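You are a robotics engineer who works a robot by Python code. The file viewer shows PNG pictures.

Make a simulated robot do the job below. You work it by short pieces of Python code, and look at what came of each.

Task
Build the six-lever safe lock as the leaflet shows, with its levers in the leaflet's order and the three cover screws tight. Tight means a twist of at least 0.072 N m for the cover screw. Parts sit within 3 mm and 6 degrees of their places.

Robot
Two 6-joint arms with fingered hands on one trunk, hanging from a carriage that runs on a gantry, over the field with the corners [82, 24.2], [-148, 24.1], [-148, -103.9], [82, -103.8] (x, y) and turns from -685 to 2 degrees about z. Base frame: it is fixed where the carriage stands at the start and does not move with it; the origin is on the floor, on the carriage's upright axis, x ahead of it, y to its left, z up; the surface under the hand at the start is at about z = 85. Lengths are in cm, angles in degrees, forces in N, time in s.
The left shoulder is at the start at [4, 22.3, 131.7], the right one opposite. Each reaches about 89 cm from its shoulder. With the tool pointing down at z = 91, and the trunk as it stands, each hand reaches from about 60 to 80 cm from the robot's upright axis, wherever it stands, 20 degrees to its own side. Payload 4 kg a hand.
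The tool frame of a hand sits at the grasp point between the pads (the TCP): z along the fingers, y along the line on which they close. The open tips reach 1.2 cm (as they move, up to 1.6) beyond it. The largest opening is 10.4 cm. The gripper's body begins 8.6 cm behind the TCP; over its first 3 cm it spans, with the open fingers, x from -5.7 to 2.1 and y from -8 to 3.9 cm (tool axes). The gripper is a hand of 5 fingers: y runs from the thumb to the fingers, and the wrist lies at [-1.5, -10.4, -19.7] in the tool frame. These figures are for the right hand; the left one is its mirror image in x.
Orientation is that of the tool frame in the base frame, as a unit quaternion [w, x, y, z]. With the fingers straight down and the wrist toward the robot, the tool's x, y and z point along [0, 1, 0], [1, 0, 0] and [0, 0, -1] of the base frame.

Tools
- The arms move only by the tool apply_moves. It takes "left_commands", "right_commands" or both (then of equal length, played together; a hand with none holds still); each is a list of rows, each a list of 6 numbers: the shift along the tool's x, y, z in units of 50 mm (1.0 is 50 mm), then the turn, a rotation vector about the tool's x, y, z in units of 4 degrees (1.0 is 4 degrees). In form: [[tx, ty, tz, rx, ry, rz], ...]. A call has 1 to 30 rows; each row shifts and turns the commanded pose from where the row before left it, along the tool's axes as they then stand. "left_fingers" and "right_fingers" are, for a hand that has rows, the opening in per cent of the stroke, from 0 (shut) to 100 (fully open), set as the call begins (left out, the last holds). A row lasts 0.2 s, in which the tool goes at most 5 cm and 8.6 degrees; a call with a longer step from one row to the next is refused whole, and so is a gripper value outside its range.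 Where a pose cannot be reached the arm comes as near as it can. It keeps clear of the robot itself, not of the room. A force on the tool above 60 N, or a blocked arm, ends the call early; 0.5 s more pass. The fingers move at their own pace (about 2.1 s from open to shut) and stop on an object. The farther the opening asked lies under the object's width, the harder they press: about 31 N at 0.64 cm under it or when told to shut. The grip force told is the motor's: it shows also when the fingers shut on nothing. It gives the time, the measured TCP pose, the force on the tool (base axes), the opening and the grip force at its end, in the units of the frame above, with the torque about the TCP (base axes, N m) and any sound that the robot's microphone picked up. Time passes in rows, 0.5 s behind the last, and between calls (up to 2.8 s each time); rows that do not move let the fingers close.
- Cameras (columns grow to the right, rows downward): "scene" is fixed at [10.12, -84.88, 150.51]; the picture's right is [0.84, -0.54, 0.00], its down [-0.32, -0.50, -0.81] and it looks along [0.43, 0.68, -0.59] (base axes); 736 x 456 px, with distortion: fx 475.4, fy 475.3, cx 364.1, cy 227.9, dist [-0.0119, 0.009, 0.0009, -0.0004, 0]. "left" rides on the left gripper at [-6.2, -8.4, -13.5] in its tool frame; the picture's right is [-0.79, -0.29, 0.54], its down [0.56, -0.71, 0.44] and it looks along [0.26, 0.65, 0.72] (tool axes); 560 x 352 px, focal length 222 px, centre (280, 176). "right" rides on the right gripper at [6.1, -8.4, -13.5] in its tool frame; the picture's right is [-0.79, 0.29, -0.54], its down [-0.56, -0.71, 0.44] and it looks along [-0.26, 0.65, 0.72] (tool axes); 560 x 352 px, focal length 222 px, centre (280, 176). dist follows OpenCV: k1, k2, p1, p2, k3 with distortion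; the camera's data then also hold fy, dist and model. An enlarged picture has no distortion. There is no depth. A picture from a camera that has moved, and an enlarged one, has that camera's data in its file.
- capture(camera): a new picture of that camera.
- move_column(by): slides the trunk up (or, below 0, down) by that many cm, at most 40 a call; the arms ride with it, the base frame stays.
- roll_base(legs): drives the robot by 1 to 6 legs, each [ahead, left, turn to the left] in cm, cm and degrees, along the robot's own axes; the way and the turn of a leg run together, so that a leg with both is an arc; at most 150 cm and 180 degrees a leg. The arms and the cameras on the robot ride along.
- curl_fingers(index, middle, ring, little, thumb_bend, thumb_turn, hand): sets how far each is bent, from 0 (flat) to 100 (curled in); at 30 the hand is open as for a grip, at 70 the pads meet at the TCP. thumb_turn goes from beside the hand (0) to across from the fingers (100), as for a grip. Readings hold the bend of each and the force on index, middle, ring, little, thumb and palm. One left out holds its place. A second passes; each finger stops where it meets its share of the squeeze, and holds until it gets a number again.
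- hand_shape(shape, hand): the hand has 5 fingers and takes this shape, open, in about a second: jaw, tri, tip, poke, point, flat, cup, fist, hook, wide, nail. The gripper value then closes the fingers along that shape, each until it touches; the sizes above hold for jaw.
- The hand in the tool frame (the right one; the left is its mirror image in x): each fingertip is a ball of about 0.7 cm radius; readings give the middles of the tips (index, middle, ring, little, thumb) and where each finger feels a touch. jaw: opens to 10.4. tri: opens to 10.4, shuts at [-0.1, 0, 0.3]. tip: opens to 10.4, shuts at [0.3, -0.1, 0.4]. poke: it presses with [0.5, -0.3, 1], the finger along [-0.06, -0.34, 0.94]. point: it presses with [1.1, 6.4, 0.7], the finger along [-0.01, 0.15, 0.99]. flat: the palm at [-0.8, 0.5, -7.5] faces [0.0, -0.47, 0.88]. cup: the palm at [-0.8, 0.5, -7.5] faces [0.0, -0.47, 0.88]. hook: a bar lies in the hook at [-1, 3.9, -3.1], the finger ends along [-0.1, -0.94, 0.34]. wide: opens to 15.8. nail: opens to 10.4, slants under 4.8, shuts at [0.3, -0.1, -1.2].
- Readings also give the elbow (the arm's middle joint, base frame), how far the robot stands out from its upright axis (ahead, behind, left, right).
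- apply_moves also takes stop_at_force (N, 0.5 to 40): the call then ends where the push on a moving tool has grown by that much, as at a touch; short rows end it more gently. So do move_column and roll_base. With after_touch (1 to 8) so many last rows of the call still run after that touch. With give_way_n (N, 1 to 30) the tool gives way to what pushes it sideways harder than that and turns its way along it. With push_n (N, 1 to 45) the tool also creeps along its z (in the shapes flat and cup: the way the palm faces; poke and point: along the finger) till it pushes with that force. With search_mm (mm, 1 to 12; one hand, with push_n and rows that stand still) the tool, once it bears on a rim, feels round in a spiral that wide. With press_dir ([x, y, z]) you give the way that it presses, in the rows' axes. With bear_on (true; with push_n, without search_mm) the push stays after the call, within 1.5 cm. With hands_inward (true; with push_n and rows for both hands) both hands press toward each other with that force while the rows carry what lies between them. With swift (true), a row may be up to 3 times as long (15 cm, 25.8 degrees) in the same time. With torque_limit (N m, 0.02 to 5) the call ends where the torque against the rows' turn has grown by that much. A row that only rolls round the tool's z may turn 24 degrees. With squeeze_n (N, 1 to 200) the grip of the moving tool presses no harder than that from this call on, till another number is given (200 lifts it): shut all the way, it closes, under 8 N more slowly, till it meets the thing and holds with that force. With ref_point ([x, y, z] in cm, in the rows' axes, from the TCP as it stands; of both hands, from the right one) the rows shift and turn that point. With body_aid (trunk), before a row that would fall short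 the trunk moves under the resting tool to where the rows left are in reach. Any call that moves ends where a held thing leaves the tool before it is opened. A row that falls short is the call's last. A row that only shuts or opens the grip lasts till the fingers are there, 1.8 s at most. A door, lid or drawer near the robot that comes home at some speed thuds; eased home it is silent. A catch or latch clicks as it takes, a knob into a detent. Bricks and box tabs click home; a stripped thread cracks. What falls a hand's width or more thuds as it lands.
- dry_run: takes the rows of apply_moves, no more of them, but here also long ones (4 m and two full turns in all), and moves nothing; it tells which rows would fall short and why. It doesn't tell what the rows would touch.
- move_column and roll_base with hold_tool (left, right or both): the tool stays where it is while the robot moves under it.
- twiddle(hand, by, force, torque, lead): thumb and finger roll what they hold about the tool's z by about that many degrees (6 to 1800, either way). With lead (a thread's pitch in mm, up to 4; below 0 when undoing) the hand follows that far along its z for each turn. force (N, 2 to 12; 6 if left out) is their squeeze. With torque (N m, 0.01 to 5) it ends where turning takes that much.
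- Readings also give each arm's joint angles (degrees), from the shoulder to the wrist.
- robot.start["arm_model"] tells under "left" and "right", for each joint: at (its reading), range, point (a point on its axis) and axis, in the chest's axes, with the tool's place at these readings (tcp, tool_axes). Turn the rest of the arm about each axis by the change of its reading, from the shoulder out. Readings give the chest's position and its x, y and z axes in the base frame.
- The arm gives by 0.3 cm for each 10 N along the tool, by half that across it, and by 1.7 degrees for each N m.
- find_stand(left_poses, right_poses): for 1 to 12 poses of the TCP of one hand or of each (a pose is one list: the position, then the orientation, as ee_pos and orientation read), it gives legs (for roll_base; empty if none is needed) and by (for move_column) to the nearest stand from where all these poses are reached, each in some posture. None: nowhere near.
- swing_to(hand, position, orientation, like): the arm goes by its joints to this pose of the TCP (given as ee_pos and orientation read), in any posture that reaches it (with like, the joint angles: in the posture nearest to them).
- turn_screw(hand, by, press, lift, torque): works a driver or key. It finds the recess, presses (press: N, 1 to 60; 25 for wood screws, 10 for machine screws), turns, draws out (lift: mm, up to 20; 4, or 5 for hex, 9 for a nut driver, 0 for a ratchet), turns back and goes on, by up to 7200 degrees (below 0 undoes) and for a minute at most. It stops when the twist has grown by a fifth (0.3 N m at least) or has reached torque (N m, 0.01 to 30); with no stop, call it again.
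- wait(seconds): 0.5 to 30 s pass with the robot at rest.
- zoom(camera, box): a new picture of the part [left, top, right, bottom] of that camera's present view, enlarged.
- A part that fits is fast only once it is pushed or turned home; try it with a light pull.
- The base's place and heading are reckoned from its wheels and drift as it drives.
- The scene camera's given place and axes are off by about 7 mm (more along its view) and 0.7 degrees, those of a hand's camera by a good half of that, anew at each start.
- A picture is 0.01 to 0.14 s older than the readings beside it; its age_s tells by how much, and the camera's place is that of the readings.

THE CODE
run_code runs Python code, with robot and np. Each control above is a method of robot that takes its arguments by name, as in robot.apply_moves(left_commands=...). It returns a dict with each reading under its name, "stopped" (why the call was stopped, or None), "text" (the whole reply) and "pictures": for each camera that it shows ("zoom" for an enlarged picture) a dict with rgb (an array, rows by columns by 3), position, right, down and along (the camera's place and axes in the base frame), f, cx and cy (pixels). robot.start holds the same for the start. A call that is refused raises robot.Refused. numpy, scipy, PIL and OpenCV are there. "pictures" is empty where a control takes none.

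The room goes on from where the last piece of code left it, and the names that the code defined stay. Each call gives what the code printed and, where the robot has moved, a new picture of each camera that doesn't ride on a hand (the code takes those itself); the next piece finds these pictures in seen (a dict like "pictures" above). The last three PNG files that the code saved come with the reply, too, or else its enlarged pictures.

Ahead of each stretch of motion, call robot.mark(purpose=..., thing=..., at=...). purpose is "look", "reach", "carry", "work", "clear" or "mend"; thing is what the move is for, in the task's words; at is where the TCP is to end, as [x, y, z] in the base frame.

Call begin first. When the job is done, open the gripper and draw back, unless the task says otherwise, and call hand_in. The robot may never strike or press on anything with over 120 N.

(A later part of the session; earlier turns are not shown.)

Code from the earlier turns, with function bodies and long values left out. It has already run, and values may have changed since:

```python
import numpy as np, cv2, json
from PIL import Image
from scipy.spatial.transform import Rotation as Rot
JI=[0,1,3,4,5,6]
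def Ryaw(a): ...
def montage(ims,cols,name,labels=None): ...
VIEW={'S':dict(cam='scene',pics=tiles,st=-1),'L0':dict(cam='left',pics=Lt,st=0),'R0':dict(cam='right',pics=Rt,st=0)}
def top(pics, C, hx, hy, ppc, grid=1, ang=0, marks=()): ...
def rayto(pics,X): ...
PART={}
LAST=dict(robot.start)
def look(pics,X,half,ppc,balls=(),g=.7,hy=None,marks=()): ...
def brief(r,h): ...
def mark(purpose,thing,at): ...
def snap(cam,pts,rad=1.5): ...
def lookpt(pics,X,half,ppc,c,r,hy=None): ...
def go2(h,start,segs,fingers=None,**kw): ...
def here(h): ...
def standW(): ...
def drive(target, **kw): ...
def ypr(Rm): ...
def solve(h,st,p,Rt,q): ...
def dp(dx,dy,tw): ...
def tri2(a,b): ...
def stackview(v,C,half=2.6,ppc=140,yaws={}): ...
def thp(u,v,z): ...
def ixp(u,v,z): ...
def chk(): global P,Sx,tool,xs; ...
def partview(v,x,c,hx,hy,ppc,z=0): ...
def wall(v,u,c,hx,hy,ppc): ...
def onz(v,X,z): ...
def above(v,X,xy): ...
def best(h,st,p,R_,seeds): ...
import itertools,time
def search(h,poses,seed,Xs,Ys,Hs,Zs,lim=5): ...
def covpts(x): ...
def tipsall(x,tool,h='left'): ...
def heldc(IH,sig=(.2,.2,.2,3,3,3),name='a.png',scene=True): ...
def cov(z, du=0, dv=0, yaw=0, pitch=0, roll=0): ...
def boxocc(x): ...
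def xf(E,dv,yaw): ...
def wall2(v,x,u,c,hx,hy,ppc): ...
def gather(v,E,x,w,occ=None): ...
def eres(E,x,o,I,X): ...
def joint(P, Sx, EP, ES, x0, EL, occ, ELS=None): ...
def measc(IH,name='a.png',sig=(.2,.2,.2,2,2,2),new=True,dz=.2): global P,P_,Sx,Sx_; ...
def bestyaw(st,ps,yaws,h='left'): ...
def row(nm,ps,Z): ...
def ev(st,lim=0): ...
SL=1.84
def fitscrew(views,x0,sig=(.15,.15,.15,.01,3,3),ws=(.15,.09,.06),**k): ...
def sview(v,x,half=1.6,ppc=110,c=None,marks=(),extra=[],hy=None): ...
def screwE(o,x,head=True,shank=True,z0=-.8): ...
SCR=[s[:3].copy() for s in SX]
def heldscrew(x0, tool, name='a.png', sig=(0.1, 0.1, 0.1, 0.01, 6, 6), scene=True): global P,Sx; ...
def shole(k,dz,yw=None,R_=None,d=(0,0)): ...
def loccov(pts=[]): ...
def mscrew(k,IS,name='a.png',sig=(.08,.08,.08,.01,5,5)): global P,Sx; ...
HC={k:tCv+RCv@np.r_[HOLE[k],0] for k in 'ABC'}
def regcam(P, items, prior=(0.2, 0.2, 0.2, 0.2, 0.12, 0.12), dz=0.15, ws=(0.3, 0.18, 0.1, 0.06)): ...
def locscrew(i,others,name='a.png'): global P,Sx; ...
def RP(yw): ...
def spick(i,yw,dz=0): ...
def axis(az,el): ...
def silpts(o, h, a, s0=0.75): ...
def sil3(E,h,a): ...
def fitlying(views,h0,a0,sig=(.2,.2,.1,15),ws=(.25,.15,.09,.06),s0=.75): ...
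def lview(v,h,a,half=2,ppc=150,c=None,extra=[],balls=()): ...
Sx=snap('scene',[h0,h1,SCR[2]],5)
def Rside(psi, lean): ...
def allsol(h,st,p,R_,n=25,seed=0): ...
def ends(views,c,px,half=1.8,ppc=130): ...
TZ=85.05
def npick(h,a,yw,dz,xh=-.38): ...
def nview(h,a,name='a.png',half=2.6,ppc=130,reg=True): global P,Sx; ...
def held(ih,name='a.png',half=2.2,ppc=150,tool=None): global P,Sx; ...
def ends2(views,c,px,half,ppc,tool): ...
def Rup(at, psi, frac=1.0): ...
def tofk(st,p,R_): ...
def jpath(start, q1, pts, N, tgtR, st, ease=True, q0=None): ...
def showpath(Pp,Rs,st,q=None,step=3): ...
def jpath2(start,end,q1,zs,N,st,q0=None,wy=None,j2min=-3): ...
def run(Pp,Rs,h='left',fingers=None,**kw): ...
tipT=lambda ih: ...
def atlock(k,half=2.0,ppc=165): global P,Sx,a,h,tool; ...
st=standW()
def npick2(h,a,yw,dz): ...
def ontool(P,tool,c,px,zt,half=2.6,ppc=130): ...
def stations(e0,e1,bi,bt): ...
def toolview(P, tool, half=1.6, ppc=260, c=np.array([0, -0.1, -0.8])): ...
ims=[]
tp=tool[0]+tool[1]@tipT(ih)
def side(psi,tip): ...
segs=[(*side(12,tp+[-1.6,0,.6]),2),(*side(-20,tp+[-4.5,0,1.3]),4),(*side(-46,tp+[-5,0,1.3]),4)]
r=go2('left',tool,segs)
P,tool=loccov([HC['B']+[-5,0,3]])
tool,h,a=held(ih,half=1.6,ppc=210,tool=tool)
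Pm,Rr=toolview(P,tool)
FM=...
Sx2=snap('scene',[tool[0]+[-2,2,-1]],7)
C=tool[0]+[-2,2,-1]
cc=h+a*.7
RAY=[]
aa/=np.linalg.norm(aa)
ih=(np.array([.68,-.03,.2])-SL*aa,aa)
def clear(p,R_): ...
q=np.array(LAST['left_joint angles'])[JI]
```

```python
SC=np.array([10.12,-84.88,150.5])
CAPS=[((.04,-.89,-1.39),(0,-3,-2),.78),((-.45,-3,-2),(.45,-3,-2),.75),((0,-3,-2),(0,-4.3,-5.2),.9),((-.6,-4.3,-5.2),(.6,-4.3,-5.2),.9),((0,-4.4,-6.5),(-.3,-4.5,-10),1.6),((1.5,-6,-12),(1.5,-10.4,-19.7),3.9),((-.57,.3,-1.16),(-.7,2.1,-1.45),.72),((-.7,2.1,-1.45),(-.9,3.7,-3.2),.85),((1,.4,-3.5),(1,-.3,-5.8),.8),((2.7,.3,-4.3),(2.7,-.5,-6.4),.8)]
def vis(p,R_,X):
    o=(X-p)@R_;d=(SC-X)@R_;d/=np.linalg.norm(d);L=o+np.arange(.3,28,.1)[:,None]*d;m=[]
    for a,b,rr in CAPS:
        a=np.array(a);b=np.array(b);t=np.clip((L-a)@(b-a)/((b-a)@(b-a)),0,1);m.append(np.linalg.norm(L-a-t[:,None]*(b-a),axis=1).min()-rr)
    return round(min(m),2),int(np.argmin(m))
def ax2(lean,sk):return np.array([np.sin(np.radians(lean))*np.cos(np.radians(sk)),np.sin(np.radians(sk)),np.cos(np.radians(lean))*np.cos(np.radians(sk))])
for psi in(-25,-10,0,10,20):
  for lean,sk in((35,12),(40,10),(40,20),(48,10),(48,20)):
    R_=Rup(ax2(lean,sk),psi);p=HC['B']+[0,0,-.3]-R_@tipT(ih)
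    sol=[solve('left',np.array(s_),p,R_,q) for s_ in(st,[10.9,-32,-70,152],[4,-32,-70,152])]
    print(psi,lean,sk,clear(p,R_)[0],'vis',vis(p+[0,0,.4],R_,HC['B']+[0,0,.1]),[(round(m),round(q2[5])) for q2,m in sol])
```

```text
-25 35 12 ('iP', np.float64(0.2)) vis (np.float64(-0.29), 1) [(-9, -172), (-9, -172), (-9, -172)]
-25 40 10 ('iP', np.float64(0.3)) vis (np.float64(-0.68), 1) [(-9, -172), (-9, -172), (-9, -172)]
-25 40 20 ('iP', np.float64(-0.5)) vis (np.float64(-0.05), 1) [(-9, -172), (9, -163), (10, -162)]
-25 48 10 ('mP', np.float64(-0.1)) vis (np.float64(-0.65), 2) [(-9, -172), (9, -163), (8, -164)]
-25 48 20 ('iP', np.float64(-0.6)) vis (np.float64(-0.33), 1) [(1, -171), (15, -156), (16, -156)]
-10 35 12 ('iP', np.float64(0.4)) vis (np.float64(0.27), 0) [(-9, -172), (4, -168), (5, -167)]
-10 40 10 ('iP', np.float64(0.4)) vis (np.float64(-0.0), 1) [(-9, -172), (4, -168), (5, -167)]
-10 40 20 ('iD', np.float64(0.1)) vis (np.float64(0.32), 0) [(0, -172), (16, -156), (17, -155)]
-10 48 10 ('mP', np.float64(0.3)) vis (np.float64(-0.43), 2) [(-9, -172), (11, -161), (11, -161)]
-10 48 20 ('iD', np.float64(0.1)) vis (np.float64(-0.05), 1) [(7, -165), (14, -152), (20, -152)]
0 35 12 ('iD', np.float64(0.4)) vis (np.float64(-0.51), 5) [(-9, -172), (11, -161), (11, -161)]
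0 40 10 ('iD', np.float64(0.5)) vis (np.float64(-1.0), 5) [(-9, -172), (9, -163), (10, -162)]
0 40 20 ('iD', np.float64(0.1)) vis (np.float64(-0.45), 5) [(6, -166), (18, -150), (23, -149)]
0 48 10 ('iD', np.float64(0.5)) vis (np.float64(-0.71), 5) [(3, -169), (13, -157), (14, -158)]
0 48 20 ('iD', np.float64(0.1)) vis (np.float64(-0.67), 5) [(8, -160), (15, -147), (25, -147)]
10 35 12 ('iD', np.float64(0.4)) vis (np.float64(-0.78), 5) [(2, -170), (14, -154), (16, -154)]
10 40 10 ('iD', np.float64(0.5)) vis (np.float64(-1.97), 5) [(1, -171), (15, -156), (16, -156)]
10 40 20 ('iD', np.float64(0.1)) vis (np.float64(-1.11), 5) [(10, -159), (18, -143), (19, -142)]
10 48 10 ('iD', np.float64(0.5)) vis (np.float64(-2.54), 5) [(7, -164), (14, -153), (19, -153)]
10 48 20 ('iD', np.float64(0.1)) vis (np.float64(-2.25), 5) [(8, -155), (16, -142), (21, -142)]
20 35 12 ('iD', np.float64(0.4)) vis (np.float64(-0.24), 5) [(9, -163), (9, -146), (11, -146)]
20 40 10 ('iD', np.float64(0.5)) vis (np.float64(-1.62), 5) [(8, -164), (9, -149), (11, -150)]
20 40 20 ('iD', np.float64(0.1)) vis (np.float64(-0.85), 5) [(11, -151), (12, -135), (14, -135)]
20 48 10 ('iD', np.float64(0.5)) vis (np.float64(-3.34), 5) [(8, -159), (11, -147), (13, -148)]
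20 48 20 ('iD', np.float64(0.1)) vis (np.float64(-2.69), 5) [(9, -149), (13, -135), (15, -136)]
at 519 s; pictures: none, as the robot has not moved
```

```python
print(solve('left',np.array([10.9,-32,-70,152]),tool[0],tool[1],q))
mark('carry','cover screw',side(-10,HC['B']+[0,0,-.4])[0])
r=drive([10.9,-32,-70],hold_tool='left');brief(r,'left');print(r['left_fingertips'],r['left_touch'],r['left_joint angles'])
st=standW()
P,tool=loccov([HC['B']+[-5,0,3]]);tool,h,a=held(ih,half=1.6,ppc=210,tool=tool);print(tool[0],ypr(tool[1]))
```

```text
(array([ -52.889,    4.484,   81.371,  -98.064,  -55.591, -114.416]), np.float64(13.110749326527738))
drive [ 10.921 -31.997 -70.098 152.02 ] None []
t=521.9 left p=[ 52.85 -25.78  95.85] ypr=[ 49.2  18.5 -73.7] F=[-0.7, -0.5, 0.8] T=[0.01, 0.05, 0.0] open=0.02 grip=2.8 ff=[5.3, 0.0, 0.0, 0.1, 4.1, 0.0] stop=None
[[-0.62, 0.42, -1.06], [0.99, -0.42, -5.34], [2.7, -0.63, -6.14], [4.23, -0.82, -6.84], [-0.12, -0.93, -1.32]] [[-0.47, -0.08, -0.8], None, None, None, [-0.23, -0.59, -0.95]] [-52.7, 4.6, 0.0, 80.8, -98.3, -55.5, -114.1]
localise [-0.037  0.238 -0.13   0.037  0.017  0.019] {'n': 199, 'inl': 175, 'med': 0.009, 'sd': array([0.02, 0.01, 0.02, 0.1 , 0.08, 0.07])}
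[ 52.691 -26.017  95.998] [ 49.245  18.621 -73.676]
at 522 s; pictures: scene, a.png
```

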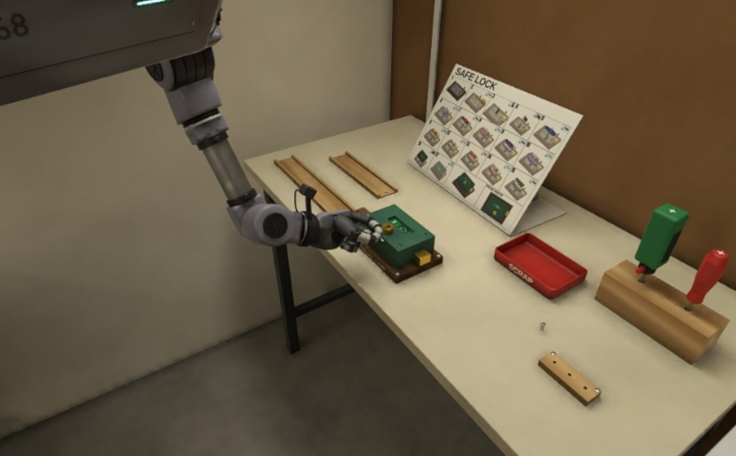

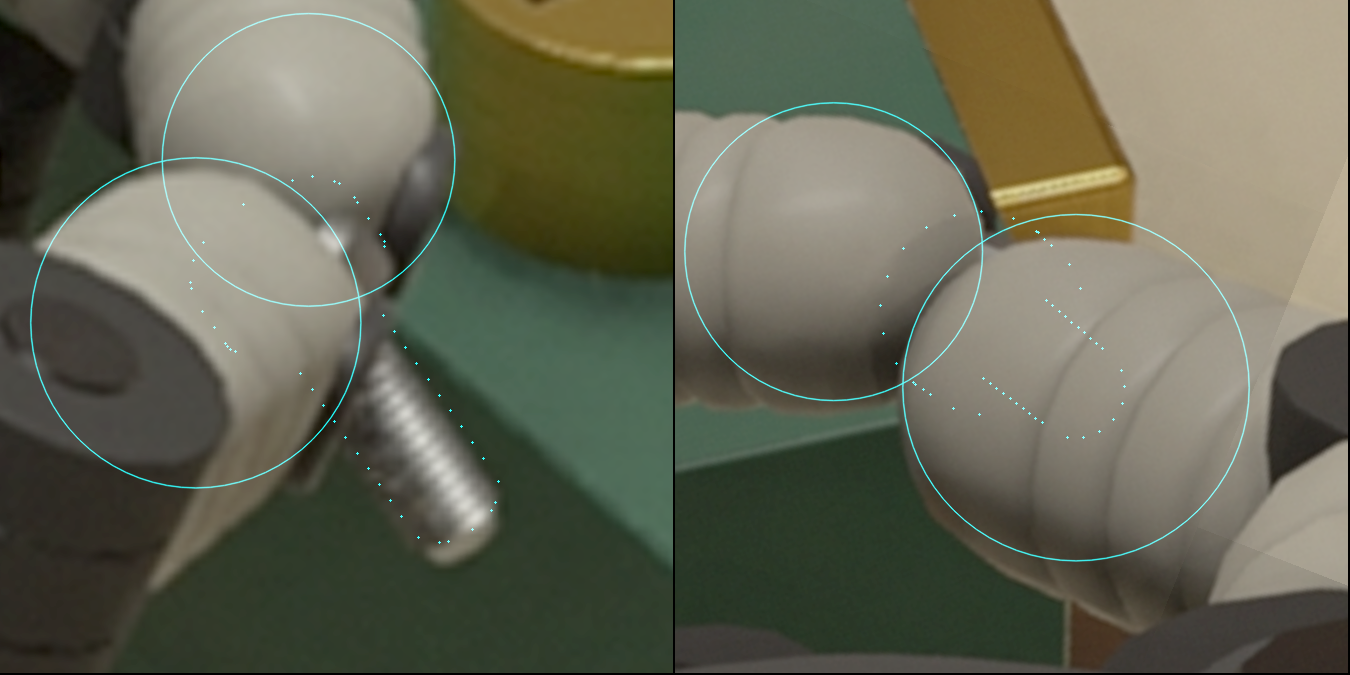

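```python
cc=h+a*.7;RAY=[]
for px in((460,532),(385,410)):
    o,d=rayto(Sx,lookpt(Sx,cc,1.6,210,*px));o=(o-tool[0])@tool[1];d=d@tool[1];RAY.append((o,d));print([(o+d*(y-o[1])/d[1]).round(2) for y in(-.2,0,.2)])
aa=np.array([.665,.165,.73]);aa/=np.linalg.norm(aa);ih=(np.array([.78,-.03,.16])-SL*aa,aa)
R_=Rup(ax2(41,18),-10);p=HC['B']+[0,0,.7]-R_@tipT(ih)
Rm=Rot.from_matrix(tool[1]@Rot.from_rotvec(Rot.from_matrix(tool[1].T@R_).as_rotvec()*.7).as_matrix()).as_matrix()
pm=HC['B']+[-1.8,0,2.3]-Rm@tipT(ih);print(clear(pm,Rm),clear(p,R_))
r=go2('left',tool,[(pm,Rm,5),(p,R_,4)]);print(r['left_fingertips'],r['left_touch'],r['left_joint angles'])
atlock('B',1.8,180)
```

```text
[array([ 0.7, -0.2,  0.2]), array([0.77, 0.  , 0.21]), array([0.84, 0.2 , 0.21])]
[array([ 0.24, -0.2 , -0.33]), array([ 0.31,  0.  , -0.32]), array([ 0.38,  0.2 , -0.32])]
[('iD', np.float64(2.1)), ('iP', np.float64(2.6)), ('mP', np.float64(2.8)), ('rP', np.float64(3.4))] [('iD', np.float64(0.6)), ('iP', np.float64(1.0)), ('mP', np.float64(1.2)), ('rP', np.float64(2.0))]
t=524.1 left p=[ 57.7  -25.24  93.11] ypr=[ 99.3  17.9 -41.4] F=[-0.7, 0.1, -0.2] T=[-0.02, -0.02, -0.03] open=0.02 grip=5.0 ff=[0.0, 0.1, 0.0, 0.1, 0.0, 0.0] stop=None
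Traceback (most recent call last):
  File "code341", line 8, in <module>
    r=go2('left',tool,[(pm,Rm,5),(p,R_,4)]);print(r['left_fingertips'],r['left_touch'],r['left_joint angles'])
                                                                       ~^^^^^^^^^^^^^^
KeyError: 'left_touch'
at 524 s; pictures: scene
```

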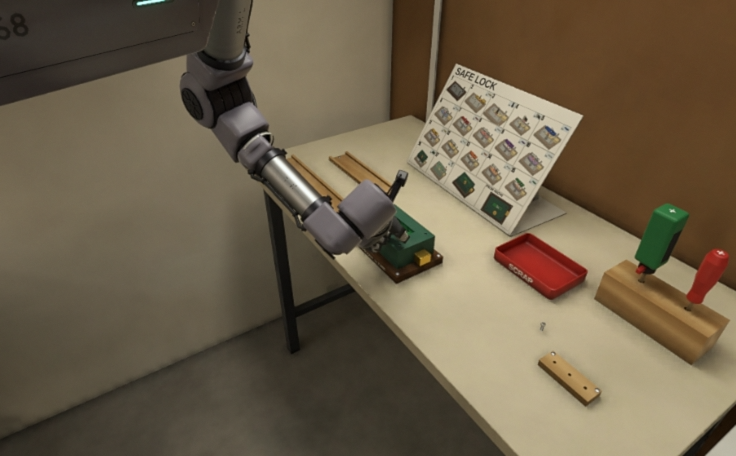

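```python
print(r['text'][-900:]);print(r['left_fingertips'])
atlock('B',3,110)
Sx2=snap('scene',[HC['B']+[0,0,-3],HC['B']+[3,-10,-6],HC['B']+[-5,-5,-6]],9);Image.fromarray(look(Sx2,HC['B']+[0,-3,-3],13,38)).save('b.png')
Image.fromarray(robot.capture(camera='left')['pictures']['left']['rgb']).resize((1120,704),Image.LANCZOS).save('c.png')
```

```text
left_elbow: [30.79, -8.75, 123.54]
right_ee_pos: [-4.36, -86.3, 99.89]
right_orientation: [-0.003, 0.985, 0.171, 0.002]
right_ft_force: [0.0, 0.5, -0.2]
right_wrist_torque: [-0.02, 0.03, 0.0]
right_opening: 2.29
right_grip_force: 0.1
right_shape: tip
right_bend: [61.0, 93.0, 95.0, 96.0, 61.0, 100.0]
right_finger forces: [0.0, 0.1, 0.0, 0.0, 0.0, 0.0]
right_fingertips: [[0.63, 1.78, 0.37], [-1.04, -0.36, -4.82], [-2.6, -0.74, -5.48], [-4.26, -1.04, -6.16], [0.03, -1.96, 0.34]]
right_joint angles: [-4.5, 11.4, 0.0, 102.7, 9.9, -61.2, 3.1]
right_elbow: [-14.78, -45.86, 118.15]
left joints allow a turn about the tool's z of: [20.0, -100.0]
trunk travel left (down, up): [-69.3, 10.7]
robot x, y, heading: [10.85, -32.06, -70.5]
stands out: [50.4, 22.0, 47.4, 39.3]
chest position: [10.94, -31.88, 152.02]
chest axes: [[0.3402, -0.9404, -0.0002], [0.9404, 0.3402, -0.0001], [0.0001, -0.0002, 1.0]]
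[[-0.6, 0.13, -1.18], [1.02, -0.34, -5.75], [2.73, -0.51, -6.44], [4.28, -0.73, -6.89], [-0.06, -0.76, -1.31]]
localise [-0.034  0.075 -0.051 -0.001 -0.004  0.025] {'n': 206, 'inl': 168, 'med': 0.009, 'sd': array([0.01, 0.01, 0.02, 0.08, 0.09, 0.1 ])}
tool [ 57.65  -25.368  93.325] tip-hole [0.042 0.04  0.712] axis [ 0.008 -0.15  -0.989]
at 536 s; pictures: a.png, b.png, c.png
```

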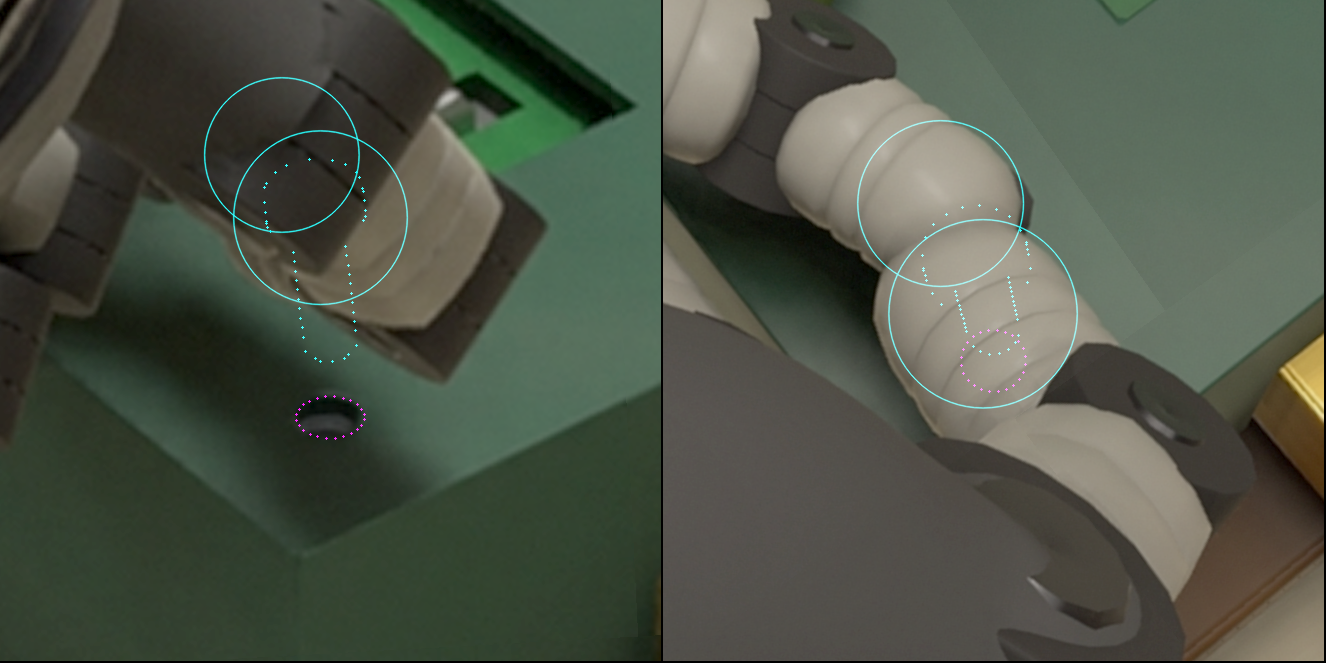

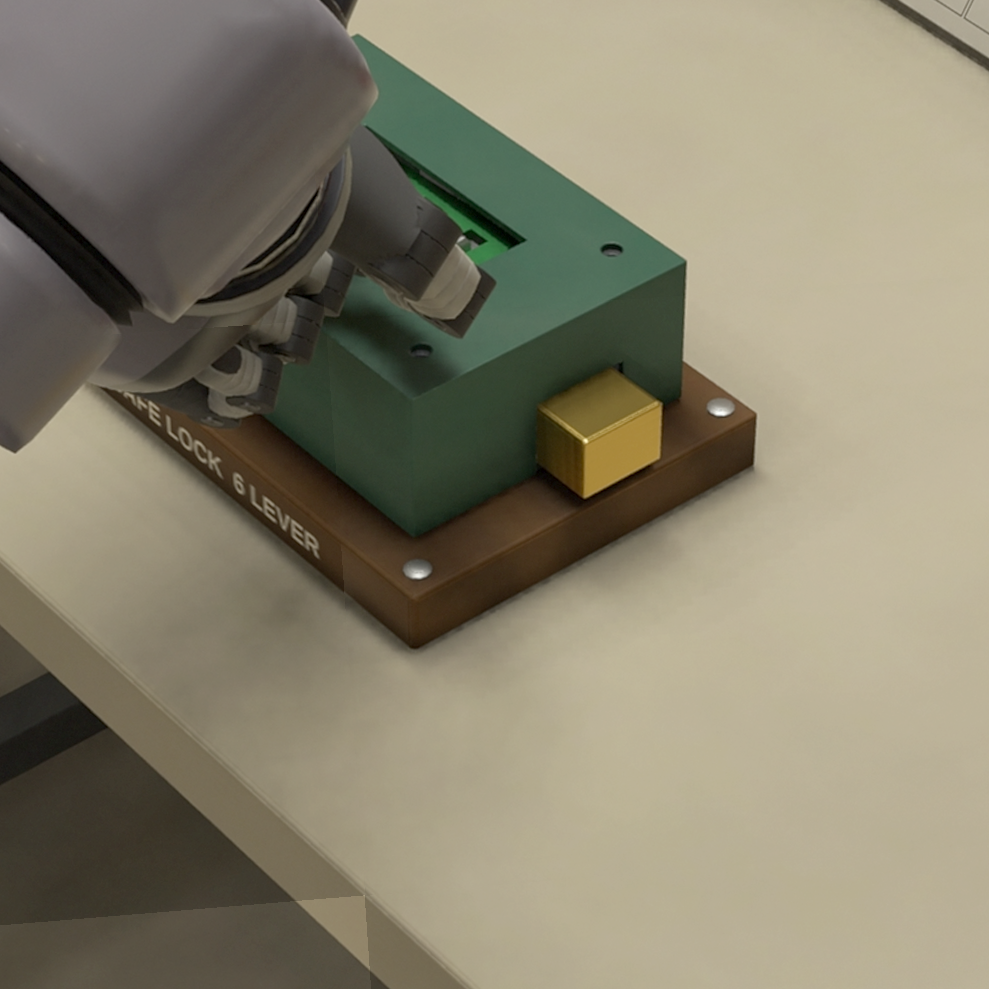

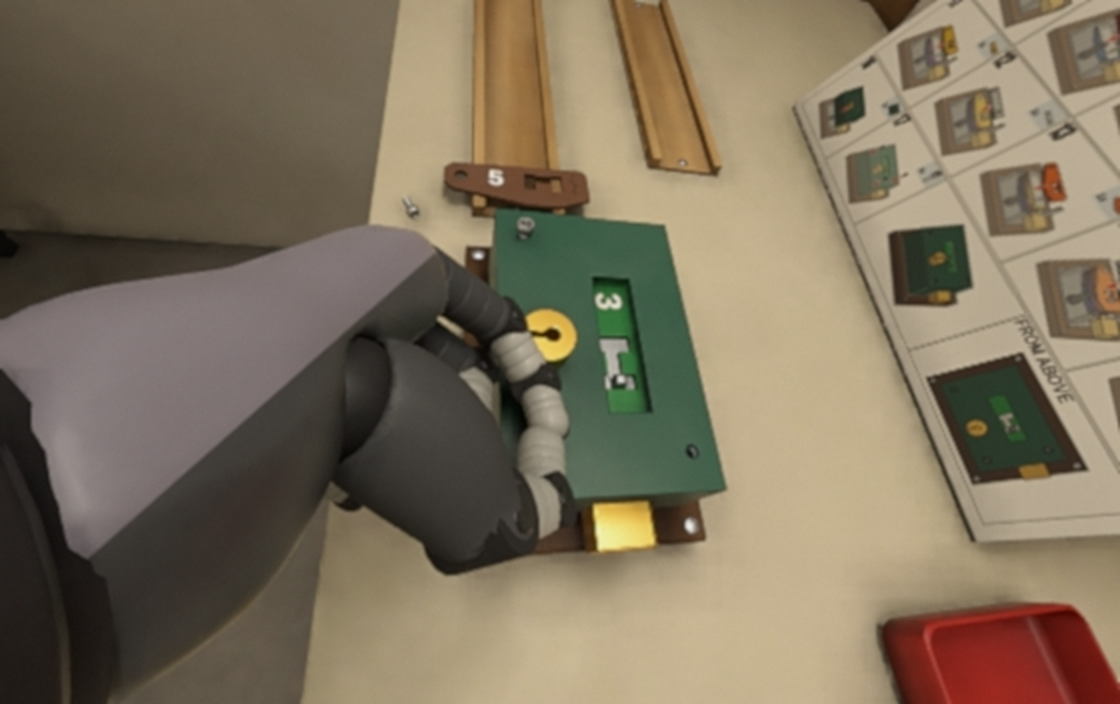

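```python
X=np.array([50.3,-8,85.4])
P,tool=loccov([X]);Sx=snap('scene',[X],5)
montage([top(P,X,4,4,80),top(Sx,X,4,4,80)],2,'a.png')
```

```text
localise [-0.04   0.072 -0.046 -0.025 -0.002  0.032] {'n': 206, 'inl': 170, 'med': 0.008, 'sd': array([0.01, 0.01, 0.02, 0.08, 0.09, 0.1 ])}
at 543 s; pictures: a.png
```

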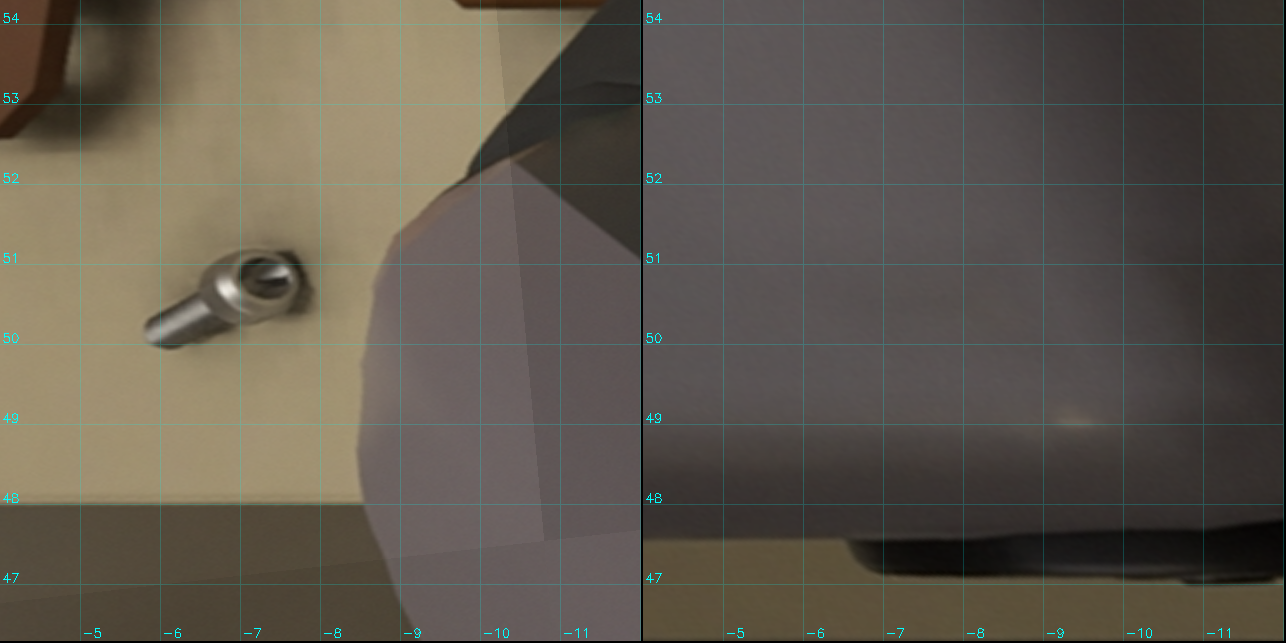

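```python
P,tool=loccov([X]);Image.fromarray(top(P,np.array([50.5,-6.8,85.5]),2,2,160,grid=.5)).save('a.png')
h2=np.array([50.8,-7.45,85.52]);a2=axis(115,-8)
ihN=(np.array([-.66,-.4,-.97]),np.array([.92,.32,.22])/np.linalg.norm([.92,.32,.22]));ih=ihN
pL,RL=npick2(h2,a2,38,0)
def slerp(Ra,Rb,t):return Ra@Rot.from_rotvec(Rot.from_matrix(Ra.T@Rb).as_rotvec()*t).as_matrix()
res=[]
for Xs,Ys,Hd,Z in itertools.product((-10,0,10),(-45,-35,-25,-15),(-55,-40,-25,-10),(140,152)):
    s_=np.array([Xs,Ys,Hd,Z],float);q,m0=solve('left',s_,pL,RL,np.array([-10,10,90,0,-70,38.-Hd]))
    if m0<6:continue
    qs=q.round();pB,RB=side(15,HC['B']+[0,0,-.3]);mm=m0;j6=99
    for t in np.linspace(.1,1,10):
        p=pL+(pB-pL)*t+np.array([-4,0,5])*np.sin(np.pi*t);q,m=solve('left',s_,p,slerp(RL,RB,t),q);mm=min(mm,m);j6=min(j6,abs(q[4]))
        if m<0:break
    res.append((round(min(mm,j6)),s_.tolist(),round(mm),round(j6),qs.tolist(),q.round().tolist()))
res.sort(reverse=True);print(*res[:25],sep='\n')
```

```text
localise [-0.042  0.075 -0.052 -0.002  0.006  0.021] {'n': 207, 'inl': 173, 'med': 0.009, 'sd': array([0.01, 0.01, 0.02, 0.08, 0.09, 0.1 ])}
(0, [10.0, -25.0, -40.0, 152.0], 0, 56, [-30.0, 5.0, 85.0, -41.0, -56.0, 105.0], [-32.0, -10.0, 89.0, -72.0, -61.0, 153.0])
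(0, [10.0, -25.0, -55.0, 140.0], 0, 75, [-53.0, 15.0, 116.0, -28.0, -74.0, 115.0], [-47.0, -10.0, 119.0, -62.0, -75.0, 145.0])
(0, [0.0, -15.0, -40.0, 152.0], 0, 62, [-8.0, 2.0, 70.0, -40.0, -61.0, 99.0], [-10.0, -10.0, 75.0, -69.0, -67.0, 147.0])
(0, [0.0, -25.0, -40.0, 140.0], 0, 75, [-26.0, 19.0, 105.0, -21.0, -77.0, 91.0], [-13.0, -10.0, 94.0, -74.0, -79.0, 164.0])
(-1, [10.0, -15.0, -55.0, 152.0], -1, 67, [-30.0, 1.0, 85.0, -42.0, -65.0, 115.0], [-30.0, -11.0, 89.0, -64.0, -70.0, 147.0])
(-1, [10.0, -35.0, -40.0, 140.0], -1, 67, [-52.0, 27.0, 113.0, -23.0, -66.0, 110.0], [-37.0, -11.0, 109.0, -75.0, -72.0, 171.0])
(-1, [0.0, -25.0, -25.0, 140.0], -1, 65, [-10.0, 3.0, 96.0, -32.0, -71.0, 71.0], [-15.0, -11.0, 103.0, -55.0, -65.0, 101.0])
(-1, [0.0, -35.0, -10.0, 152.0], -1, 42, [4.0, 3.0, 58.0, -38.0, -42.0, 73.0], [-5.0, -11.0, 65.0, -88.0, -47.0, 165.0])
(-1, [-10.0, -15.0, -25.0, 152.0], -1, 51, [21.0, -2.0, 33.0, -51.0, -47.0, 97.0], [13.0, -12.0, 48.0, -75.0, -58.0, 146.0])
(-1, [-10.0, -15.0, -25.0, 140.0], -1, 68, [13.0, -4.0, 71.0, -40.0, -69.0, 73.0], [8.0, -11.0, 78.0, -53.0, -68.0, 94.0])
(-1, [-10.0, -25.0, -25.0, 140.0], -1, 66, [6.0, 8.0, 79.0, -27.0, -69.0, 70.0], [5.0, -11.0, 78.0, -71.0, -67.0, 145.0])
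(-1, [-10.0, -35.0, -10.0, 140.0], -1, 55, [15.0, 4.0, 68.0, -27.0, -59.0, 57.0], [5.0, -11.0, 81.0, -61.0, -55.0, 119.0])
(-2, [10.0, -35.0, -10.0, 152.0], -2, 39, [-13.0, 1.0, 75.0, -40.0, -42.0, 74.0], [-23.0, -12.0, 82.0, -86.0, -41.0, 152.0])
(-2, [10.0, -45.0, -10.0, 140.0], -2, 48, [-23.0, 20.0, 103.0, -15.0, -60.0, 65.0], [-26.0, -12.0, 104.0, -76.0, -48.0, 153.0])
(-2, [0.0, -15.0, -40.0, 140.0], -2, 75, [-14.0, 3.0, 99.0, -35.0, -79.0, 84.0], [-15.0, -12.0, 103.0, -60.0, -75.0, 113.0])
(-2, [0.0, -25.0, -25.0, 152.0], -2, 52, [-5.0, 3.0, 67.0, -40.0, -51.0, 87.0], [-9.0, -12.0, 72.0, -79.0, -57.0, 154.0])
(-2, [-10.0, -25.0, -10.0, 152.0], -2, 40, [32.0, -3.0, 14.0, -62.0, -35.0, 99.0], [14.0, -13.0, 46.0, -79.0, -47.0, 140.0])
(-3, [10.0, -15.0, -55.0, 140.0], -3, 78, [-38.0, 0.0, 113.0, -38.0, -81.0, 101.0], [-37.0, -13.0, 116.0, -56.0, -78.0, 117.0])
(-3, [10.0, -25.0, -25.0, 152.0], -3, 50, [-19.0, -2.0, 79.0, -47.0, -51.0, 90.0], [-26.0, -13.0, 86.0, -73.0, -50.0, 131.0])
(-3, [10.0, -25.0, -40.0, 140.0], -3, 66, [-38.0, 7.0, 113.0, -34.0, -73.0, 92.0], [-39.0, -13.0, 117.0, -60.0, -66.0, 119.0])
(-3, [10.0, -35.0, -25.0, 140.0], -3, 56, [-34.0, 15.0, 110.0, -25.0, -66.0, 81.0], [-36.0, -13.0, 114.0, -69.0, -56.0, 134.0])
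(-3, [0.0, -35.0, -10.0, 140.0], -3, 54, [-2.0, 3.0, 89.0, -27.0, -63.0, 56.0], [-11.0, -13.0, 100.0, -56.0, -54.0, 101.0])
(-5, [10.0, -35.0, -10.0, 140.0], -5, 50, [-18.0, 1.0, 104.0, -30.0, -62.0, 57.0], [-27.0, -15.0, 112.0, -51.0, -50.0, 88.0])
(-9, [10.0, -25.0, -55.0, 152.0], -9, 61, [-41.0, 9.0, 87.0, -36.0, -58.0, 122.0], [-36.0, -8.0, 90.0, -69.0, -73.0, 172.0])
(-9, [10.0, -35.0, -25.0, 152.0], -9, 47, [-25.0, 10.0, 81.0, -36.0, -47.0, 92.0], [-27.0, -9.0, 83.0, -84.0, -55.0, 172.0])
at 548 s; pictures: a.png
```

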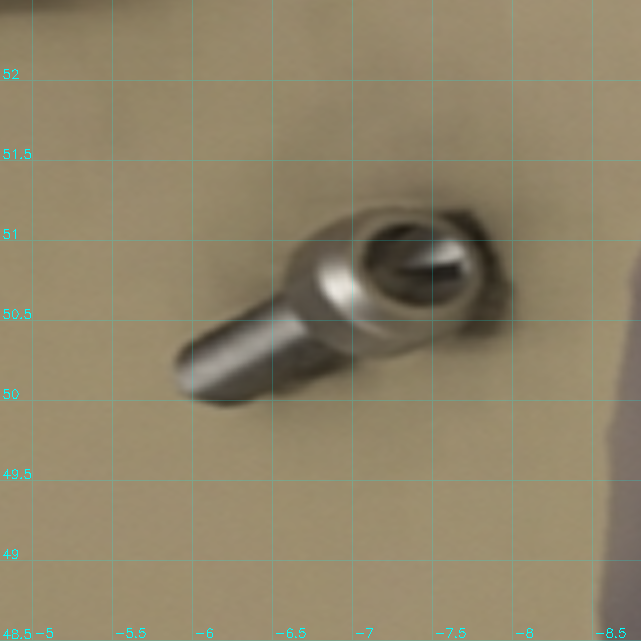

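```python
P,tool=loccov([np.array([52,-6,86.]),np.array([55,-5,86.])]);print(P[0]['position'])
VS=VIEW['S']['pics']
ims=[]
for z in(86.5,):
    for v in(P,VS):ims.append(top(v,np.array([53,-6.5,z]),5,5,64))
for z in(85.05,):
    for v in(P,VS):ims.append(top(v,np.array([53,-6.5,z]),5,5,64))
montage(ims,2,'a.png');print(PART.keys() if isinstance(PART,dict) else PART, PART.get('brown') if isinstance(PART,dict) else '')
```

```text
localise [-0.04   0.073 -0.047 -0.021 -0.001  0.028] {'n': 206, 'inl': 167, 'med': 0.009, 'sd': array([0.01, 0.01, 0.02, 0.08, 0.09, 0.1 ])}
[ 54.037 -29.641 109.552]
dict_keys(['blue', 'yellow', 'red', 'green', 'purple', 'orange', 'A', 'B', 'C', 'E', 'D', 'bolt', 'sleeve', 'spring']) None
at 552 s; pictures: a.png
```

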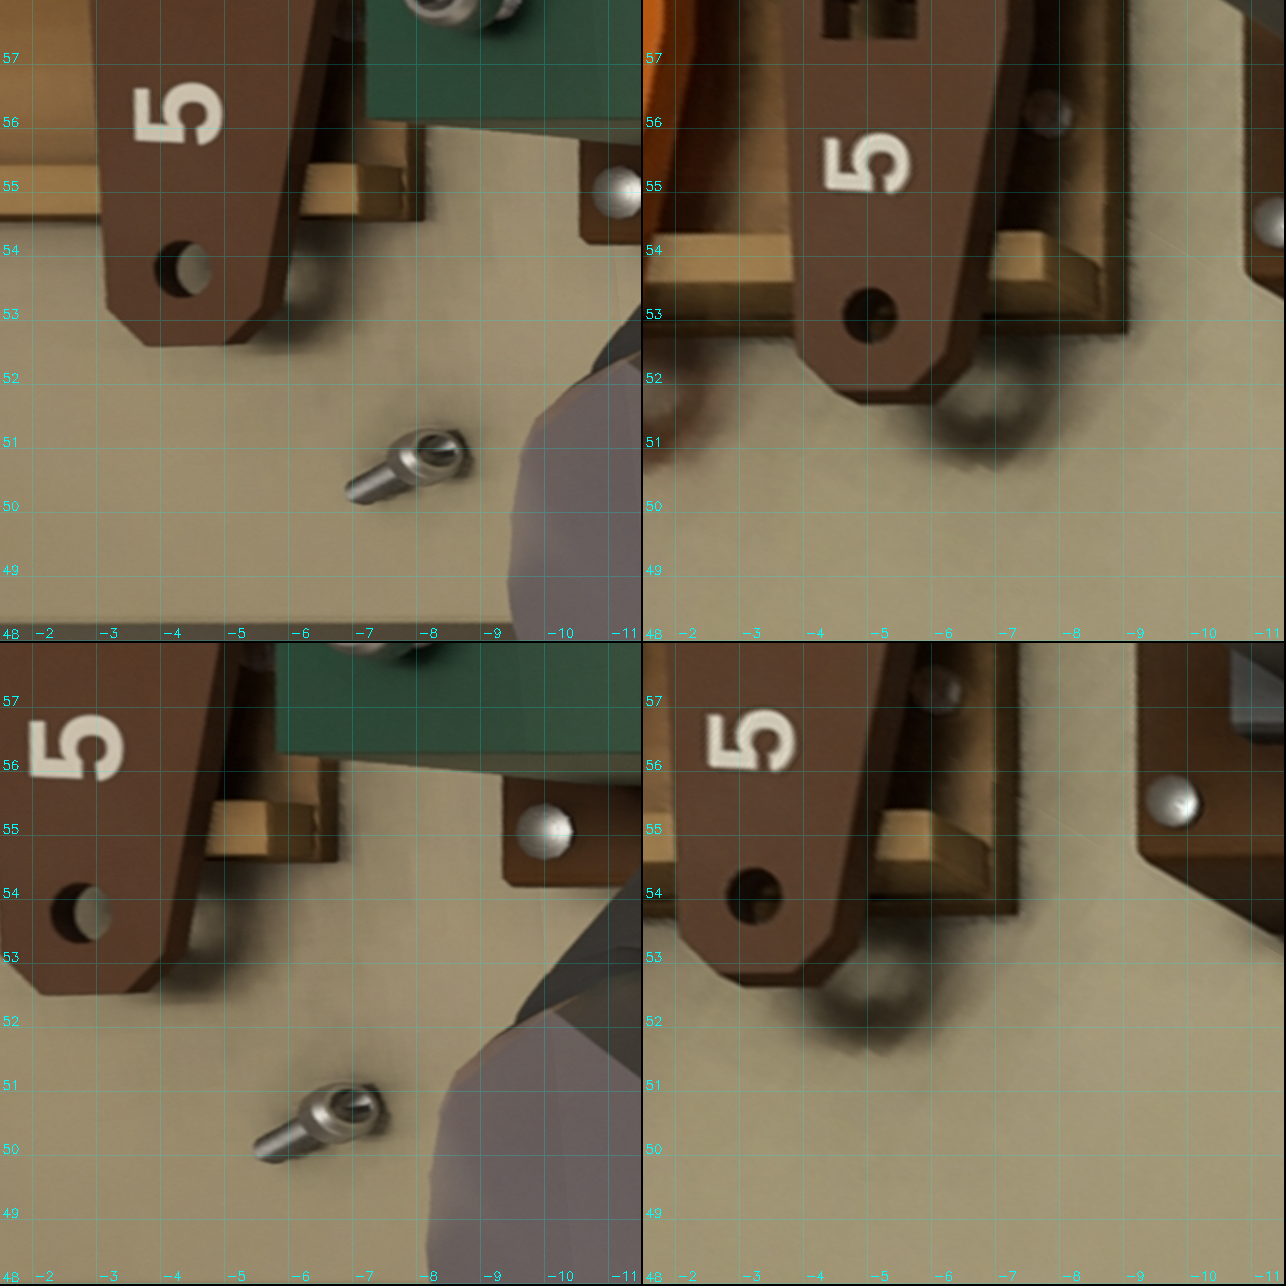

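```python
st=standW();print(st,np.array(LAST['left_joint angles'])[JI])
h2=np.array([50.83,-7.45,85.52]);a2=axis(115,-8)
R1=Ryaw(0);c2=h2+a2*1.15;p1=np.r_[c2[:2],TZ]-R1@np.array([-.42,-.15,-.55])
for s_ in(st,np.array([10.9,-32,-55,152]),np.array([6,-32,-62,152])):
    print(s_,'pick',allsol('left',s_,p1,R1,14)[:2])
    for xy,yw in(((58,-37),-170),((58,-37),-190),((60,-38),-205)):print('  lay',xy,yw,allsol('left',s_,np.r_[xy,84.5],Ryaw(yw),14)[:2])
    print('  B',allsol('left',s_,*side(18,HC['B']+[0,0,-.3]),14)[:2])
```

```text
[ 10.911 -31.987 -70.08  152.02 ] [ -38.9    7.   100.8  -29.6  -84.6 -158.2]
[ 10.911 -31.987 -70.08  152.02 ] pick [(3, [-62, 19, 69, -83, -28, 169]), (2, [-64, 26, 91, 134, 37, -46])]
  lay (58, -37) -170 [(38, [-10, 36, 47, -102, 77, 34]), (35, [-13, 33, 73, 72, -80, -122])]
  lay (58, -37) -190 [(30, [-5, 35, 46, -116, 85, 23]), (24, [-8, 29, 71, 60, -91, -136])]
  lay (60, -38) -205 [(25, [2, 34, 42, -128, 90, 11]), (17, [0, 26, 63, 48, -98, -150])]
  B [(11, [-19, 1, 66, -49, -99, -121]), (6, [-20, 12, 84, 138, 109, 45])]
[ 10.9 -32.  -55.  152. ] pick [(11, [-55, 23, 76, -71, -24, 143]), (10, [-56, 34, 95, 146, 35, -66])]
  lay (58, -37) -170 [(30, [10, 26, 39, -125, 85, 32]), (22, [8, 19, 61, 50, -93, -129])]
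  lay (58, -37) -190 [(24, [14, 24, 37, -138, 91, 18]), (15, [12, 15, 56, 37, -100, -146])]
  lay (60, -38) -205 [(13, [22, 22, 29, -151, 92, 5]), (10, [20, 12, 43, 25, -99, -162])]
  B [(12, [-11, 2, 81, 120, 100, 33]), (6, [-9, -4, 57, -65, -93, -127])]
[  6 -32 -62 152] pick [(9, [-57, 27, 70, -72, -24, 155]), (8, [-58, 37, 90, 146, 34, -56])]
  lay (58, -37) -170 [(26, [8, 28, 53, 60, -89, -133]), (24, [12, 33, 26, -117, 83, 24])]
  lay (58, -37) -190 [(22, [17, 31, 24, -132, 87, 11]), (19, [13, 24, 47, 46, -96, -149])]
  lay (60, -38) -205 [(5, [24, 21, 30, 32, -94, -167])]
  B [(13, [-10, 3, 58, -54, -94, -126]), (12, [-12, 12, 78, 133, 103, 37])]
at 552 s; pictures: none, as the robot has not moved
```

```python
def bestv(s_,p,yaws):
    o=[]
    for yw in yaws:
        q,m=solve('left',s_,p,Ryaw(yw),np.array([-15,11,90,0,-60,(yw-s_[2])]));o.append((round(min(m,abs(q[4])-10)),yw))
    return max(o)
res=[]
for Xs,Ys,Hd in itertools.product((2,7,12),(-36,-31,-26,-21),(-60,-54,-48,-42)):
    s_=np.array([Xs,Ys,Hd,152.]);q,m1=solve('left',s_,p1,R1,np.array([-50,23,76,-60,-30,130.]));m1=min(m1,abs(q[4])-10)
    if m1<7:continue
    m2=solve('left',s_,np.array([58,-37,84.5]),Ryaw(-175),np.array([8,19,61,50,-93,-129.]))[1]
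    m3=solve('left',s_,*side(18,HC['B']+[0,0,-.3]),np.array([-9,-4,57,-65,-93,-127.]))[1]
    if min(m2,m3)<4:continue
    s2=s_+[0,0,0,10]
    d=[bestv(s2,np.array([88,-58.6,103.]),(0,-90)),bestv(s2,np.array([88,-58.6,110.]),(0,-90)),bestv(s2,SCR[2]+[0,0,16],(-60,-30,0))]+[bestv(s2,HC[k]+[0,0,17],(0,30,60)) for k in'ABC']
    res.append((round(min(m1,m2,m3,*[a for a,_ in d])),s_[:3].tolist(),round(m1),round(m2),round(m3),d))
res.sort(reverse=True);print(*res[:12],sep='\n')
```

```text
(-9, [12.0, -31.0, -60.0], 8, 22, 6, [(-9, 0), (28, 0), (26, -60), (15, 60), (20, 30), (29, 30)])
(-9, [12.0, -36.0, -48.0], 10, 17, 4, [(-9, 0), (13, 0), (18, -60), (22, 60), (23, 0), (29, 30)])
(-9, [12.0, -36.0, -54.0], 8, 20, 7, [(-9, 0), (30, 0), (25, -60), (14, 60), (24, 30), (30, 30)])
(-9, [7.0, -26.0, -60.0], 14, 25, 8, [(-9, 0), (-9, 0), (27, -60), (17, 30), (28, 0), (33, 0)])
(-9, [7.0, -31.0, -48.0], 12, 15, 5, [(-9, 0), (-9, 0), (20, -60), (26, 30), (26, 0), (35, 0)])
(-9, [7.0, -31.0, -54.0], 13, 22, 8, [(-9, 0), (-9, 0), (25, -60), (18, 60), (28, 0), (33, 0)])
(-9, [7.0, -31.0, -60.0], 11, 23, 11, [(-9, 0), (-9, 0), (30, -60), (16, 60), (29, 30), (31, 30)])
(-9, [7.0, -36.0, -48.0], 7, 21, 9, [(-9, 0), (-9, 0), (23, -60), (22, 60), (28, 0), (34, 30)])
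(-9, [7.0, -36.0, -54.0], 9, 21, 11, [(-9, 0), (-9, 0), (29, -60), (16, 60), (29, 30), (35, 30)])
at 552 s; pictures: none, as the robot has not moved
```

```python
mark('mend','cover screw',p1)
s=tool
segs=[(s[0]+[-1.0,0,1.5],s[1],1),(s[0]+[-3.5,0,5.5],s[1],2),(s[0]+[-4.5,0,7],s[1],1)]
r=go2('left',s,segs,fingers=15)
if r['stopped']:r=go2('left',here('left'),segs,fingers=15)
if not r['stopped']:
    r=drive([10,-32,-55]);brief(r,'left');st=standW();print(r['left_joint angles'])
    s=here('left');pH=p1+[0,0,3.2];q1,m=solve('left',st,pH,R1,np.array([-55,23,76,-71,-24,143.]));print(q1,m)
    Pp,Rs=jpath2(s,(pH,R1),q1,[(.3,101),(.7,101),(.88,97)],30,st);showpath(Pp,Rs,st,step=2)
```

```text
t=553.5 left p=[ 53.23 -25.23 100.05] ypr=[ 99.4  18.2 -41.1] F=[-0.6, -0.4, -1.1] T=[0.01, 0.02, 0.0] open=1.46 grip=0.0 ff=[0.0, 0.0, 0.0, 0.1, 0.0, 0.1] stop=None
drive [ 10.021 -32.037 -55.072 152.14 ] None []
t=555.0 left p=[ 48.97 -14.57 100.02] ypr=[114.2  18.1 -41.3] F=[-0.2, 0.0, 0.9] T=[0.02, 0.0, 0.02] open=1.49 grip=0.1 ff=[0.0, 0.1, 0.0, 0.0, 0.1, 0.0] stop=None
[-45.4, -0.9, 0.0, 116.9, -36.9, -91.3, -165.3]
[-59.94   25.951  83.596 -62.319 -26.779 136.688] 6.060110961475608
max step 3.1756934460097446 9.487703009459546
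0 [ 49.  -14.6 100.1] [ -45.   -1.  116.  -37.  -91. -165.] 7 low [ 41.7 -13.8  97.2] wrist [ 38. -26. 116.] cam [ 47. -20. 116.]
2 [ 50.  -13.7 100.3] [ -46.    0.  115.  -38.  -88. -152.] 10 low [ 43.1 -14.   96.3] wrist [ 38. -25. 116.] cam [ 46. -18. 116.]
4 [ 51.2 -12.2 100.6] [ -47.    2.  113.  -40.  -84. -131.] 12 low [ 45.6 -14.3  95.3] wrist [ 38. -24. 115.] cam [ 44. -16. 116.]
6 [ 52.  -10.8 100.8] [ -48.    4.  111.  -42.  -79. -109.] 14 low [ 48.2 -14.6  95. ] wrist [ 38. -23. 114.] cam [ 42. -13. 115.]
8 [ 52.4  -9.4 101. ] [-50.   6. 109. -43. -75. -88.] 16 low [ 50.6 -14.7  95.4] wrist [ 38. -21. 113.] cam [ 41. -12. 113.]
10 [ 52.6  -8.2 101. ] [-51.   8. 108. -45. -71. -68.] 15 low [ 52.6 -14.6  96.4] wrist [ 38. -20. 113.] cam [ 39. -10. 111.]
12 [ 52.5  -7.2 101. ] [-53.  10. 109. -46. -68. -47.] 13 low [48.9 -8.3 96.4] wrist [ 38. -19. 113.] cam [ 38. -10. 109.]
14 [ 52.1  -6.5 101. ] [-56.  12. 110. -48. -65. -27.] 10 low [49.4 -9.2 96.4] wrist [ 38. -18. 114.] cam [ 37. -10. 108.]
16 [ 51.6  -6.2 101. ] [-59.  14. 111. -49. -62.  -7.] 7 low [ 49.9 -10.2  97. ] wrist [ 37. -16. 115.] cam [ 36. -10. 107.]
18 [ 50.9  -6.3 101. ] [-63.  16. 113. -50. -59.  13.] 3 low [ 50.2 -11.3  98. ] wrist [ 37. -15. 116.] cam [ 36. -11. 107.]
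20 [ 50.   -6.6 101. ] [-66.  18. 115. -51. -56.  33.] -9 low [ 50.3 -12.3  99.3] wrist [ 36. -14. 117.] cam [ 35. -12. 107.]
22 [ 49.1  -7.1 100.6] [-66.  20. 115. -52. -53.  53.] -9 low [ 50.4 -12.8 100.3] wrist [ 36. -12. 118.] cam [ 35. -14. 108.]
24 [48.4 -7.4 98.9] [-66.  22. 113. -53. -49.  75.] -9 low [ 50.7 -12.8 100. ] wrist [ 36. -11. 117.] cam [ 36. -14. 108.]
26 [48.2 -7.5 96.4] [-66.  24. 108. -54. -43.  97.] -9 low [40.7 -8.5 98.3] wrist [ 36.  -9. 115.] cam [ 37. -15. 107.]
28 [49.3 -6.6 91.1] [-65.  25.  94. -58. -33. 122.] 1 low [42.2 -8.6 93.7] wrist [ 38.  -6. 111.] cam [ 40. -13. 104.]
30 [50.5 -6.  87.7] [-60.  26.  84. -62. -27. 137.] 6 low [43.7 -8.4 90.7] wrist [ 40.  -4. 107.] cam [ 42. -12. 101.]
at 555 s; pictures: scene
```

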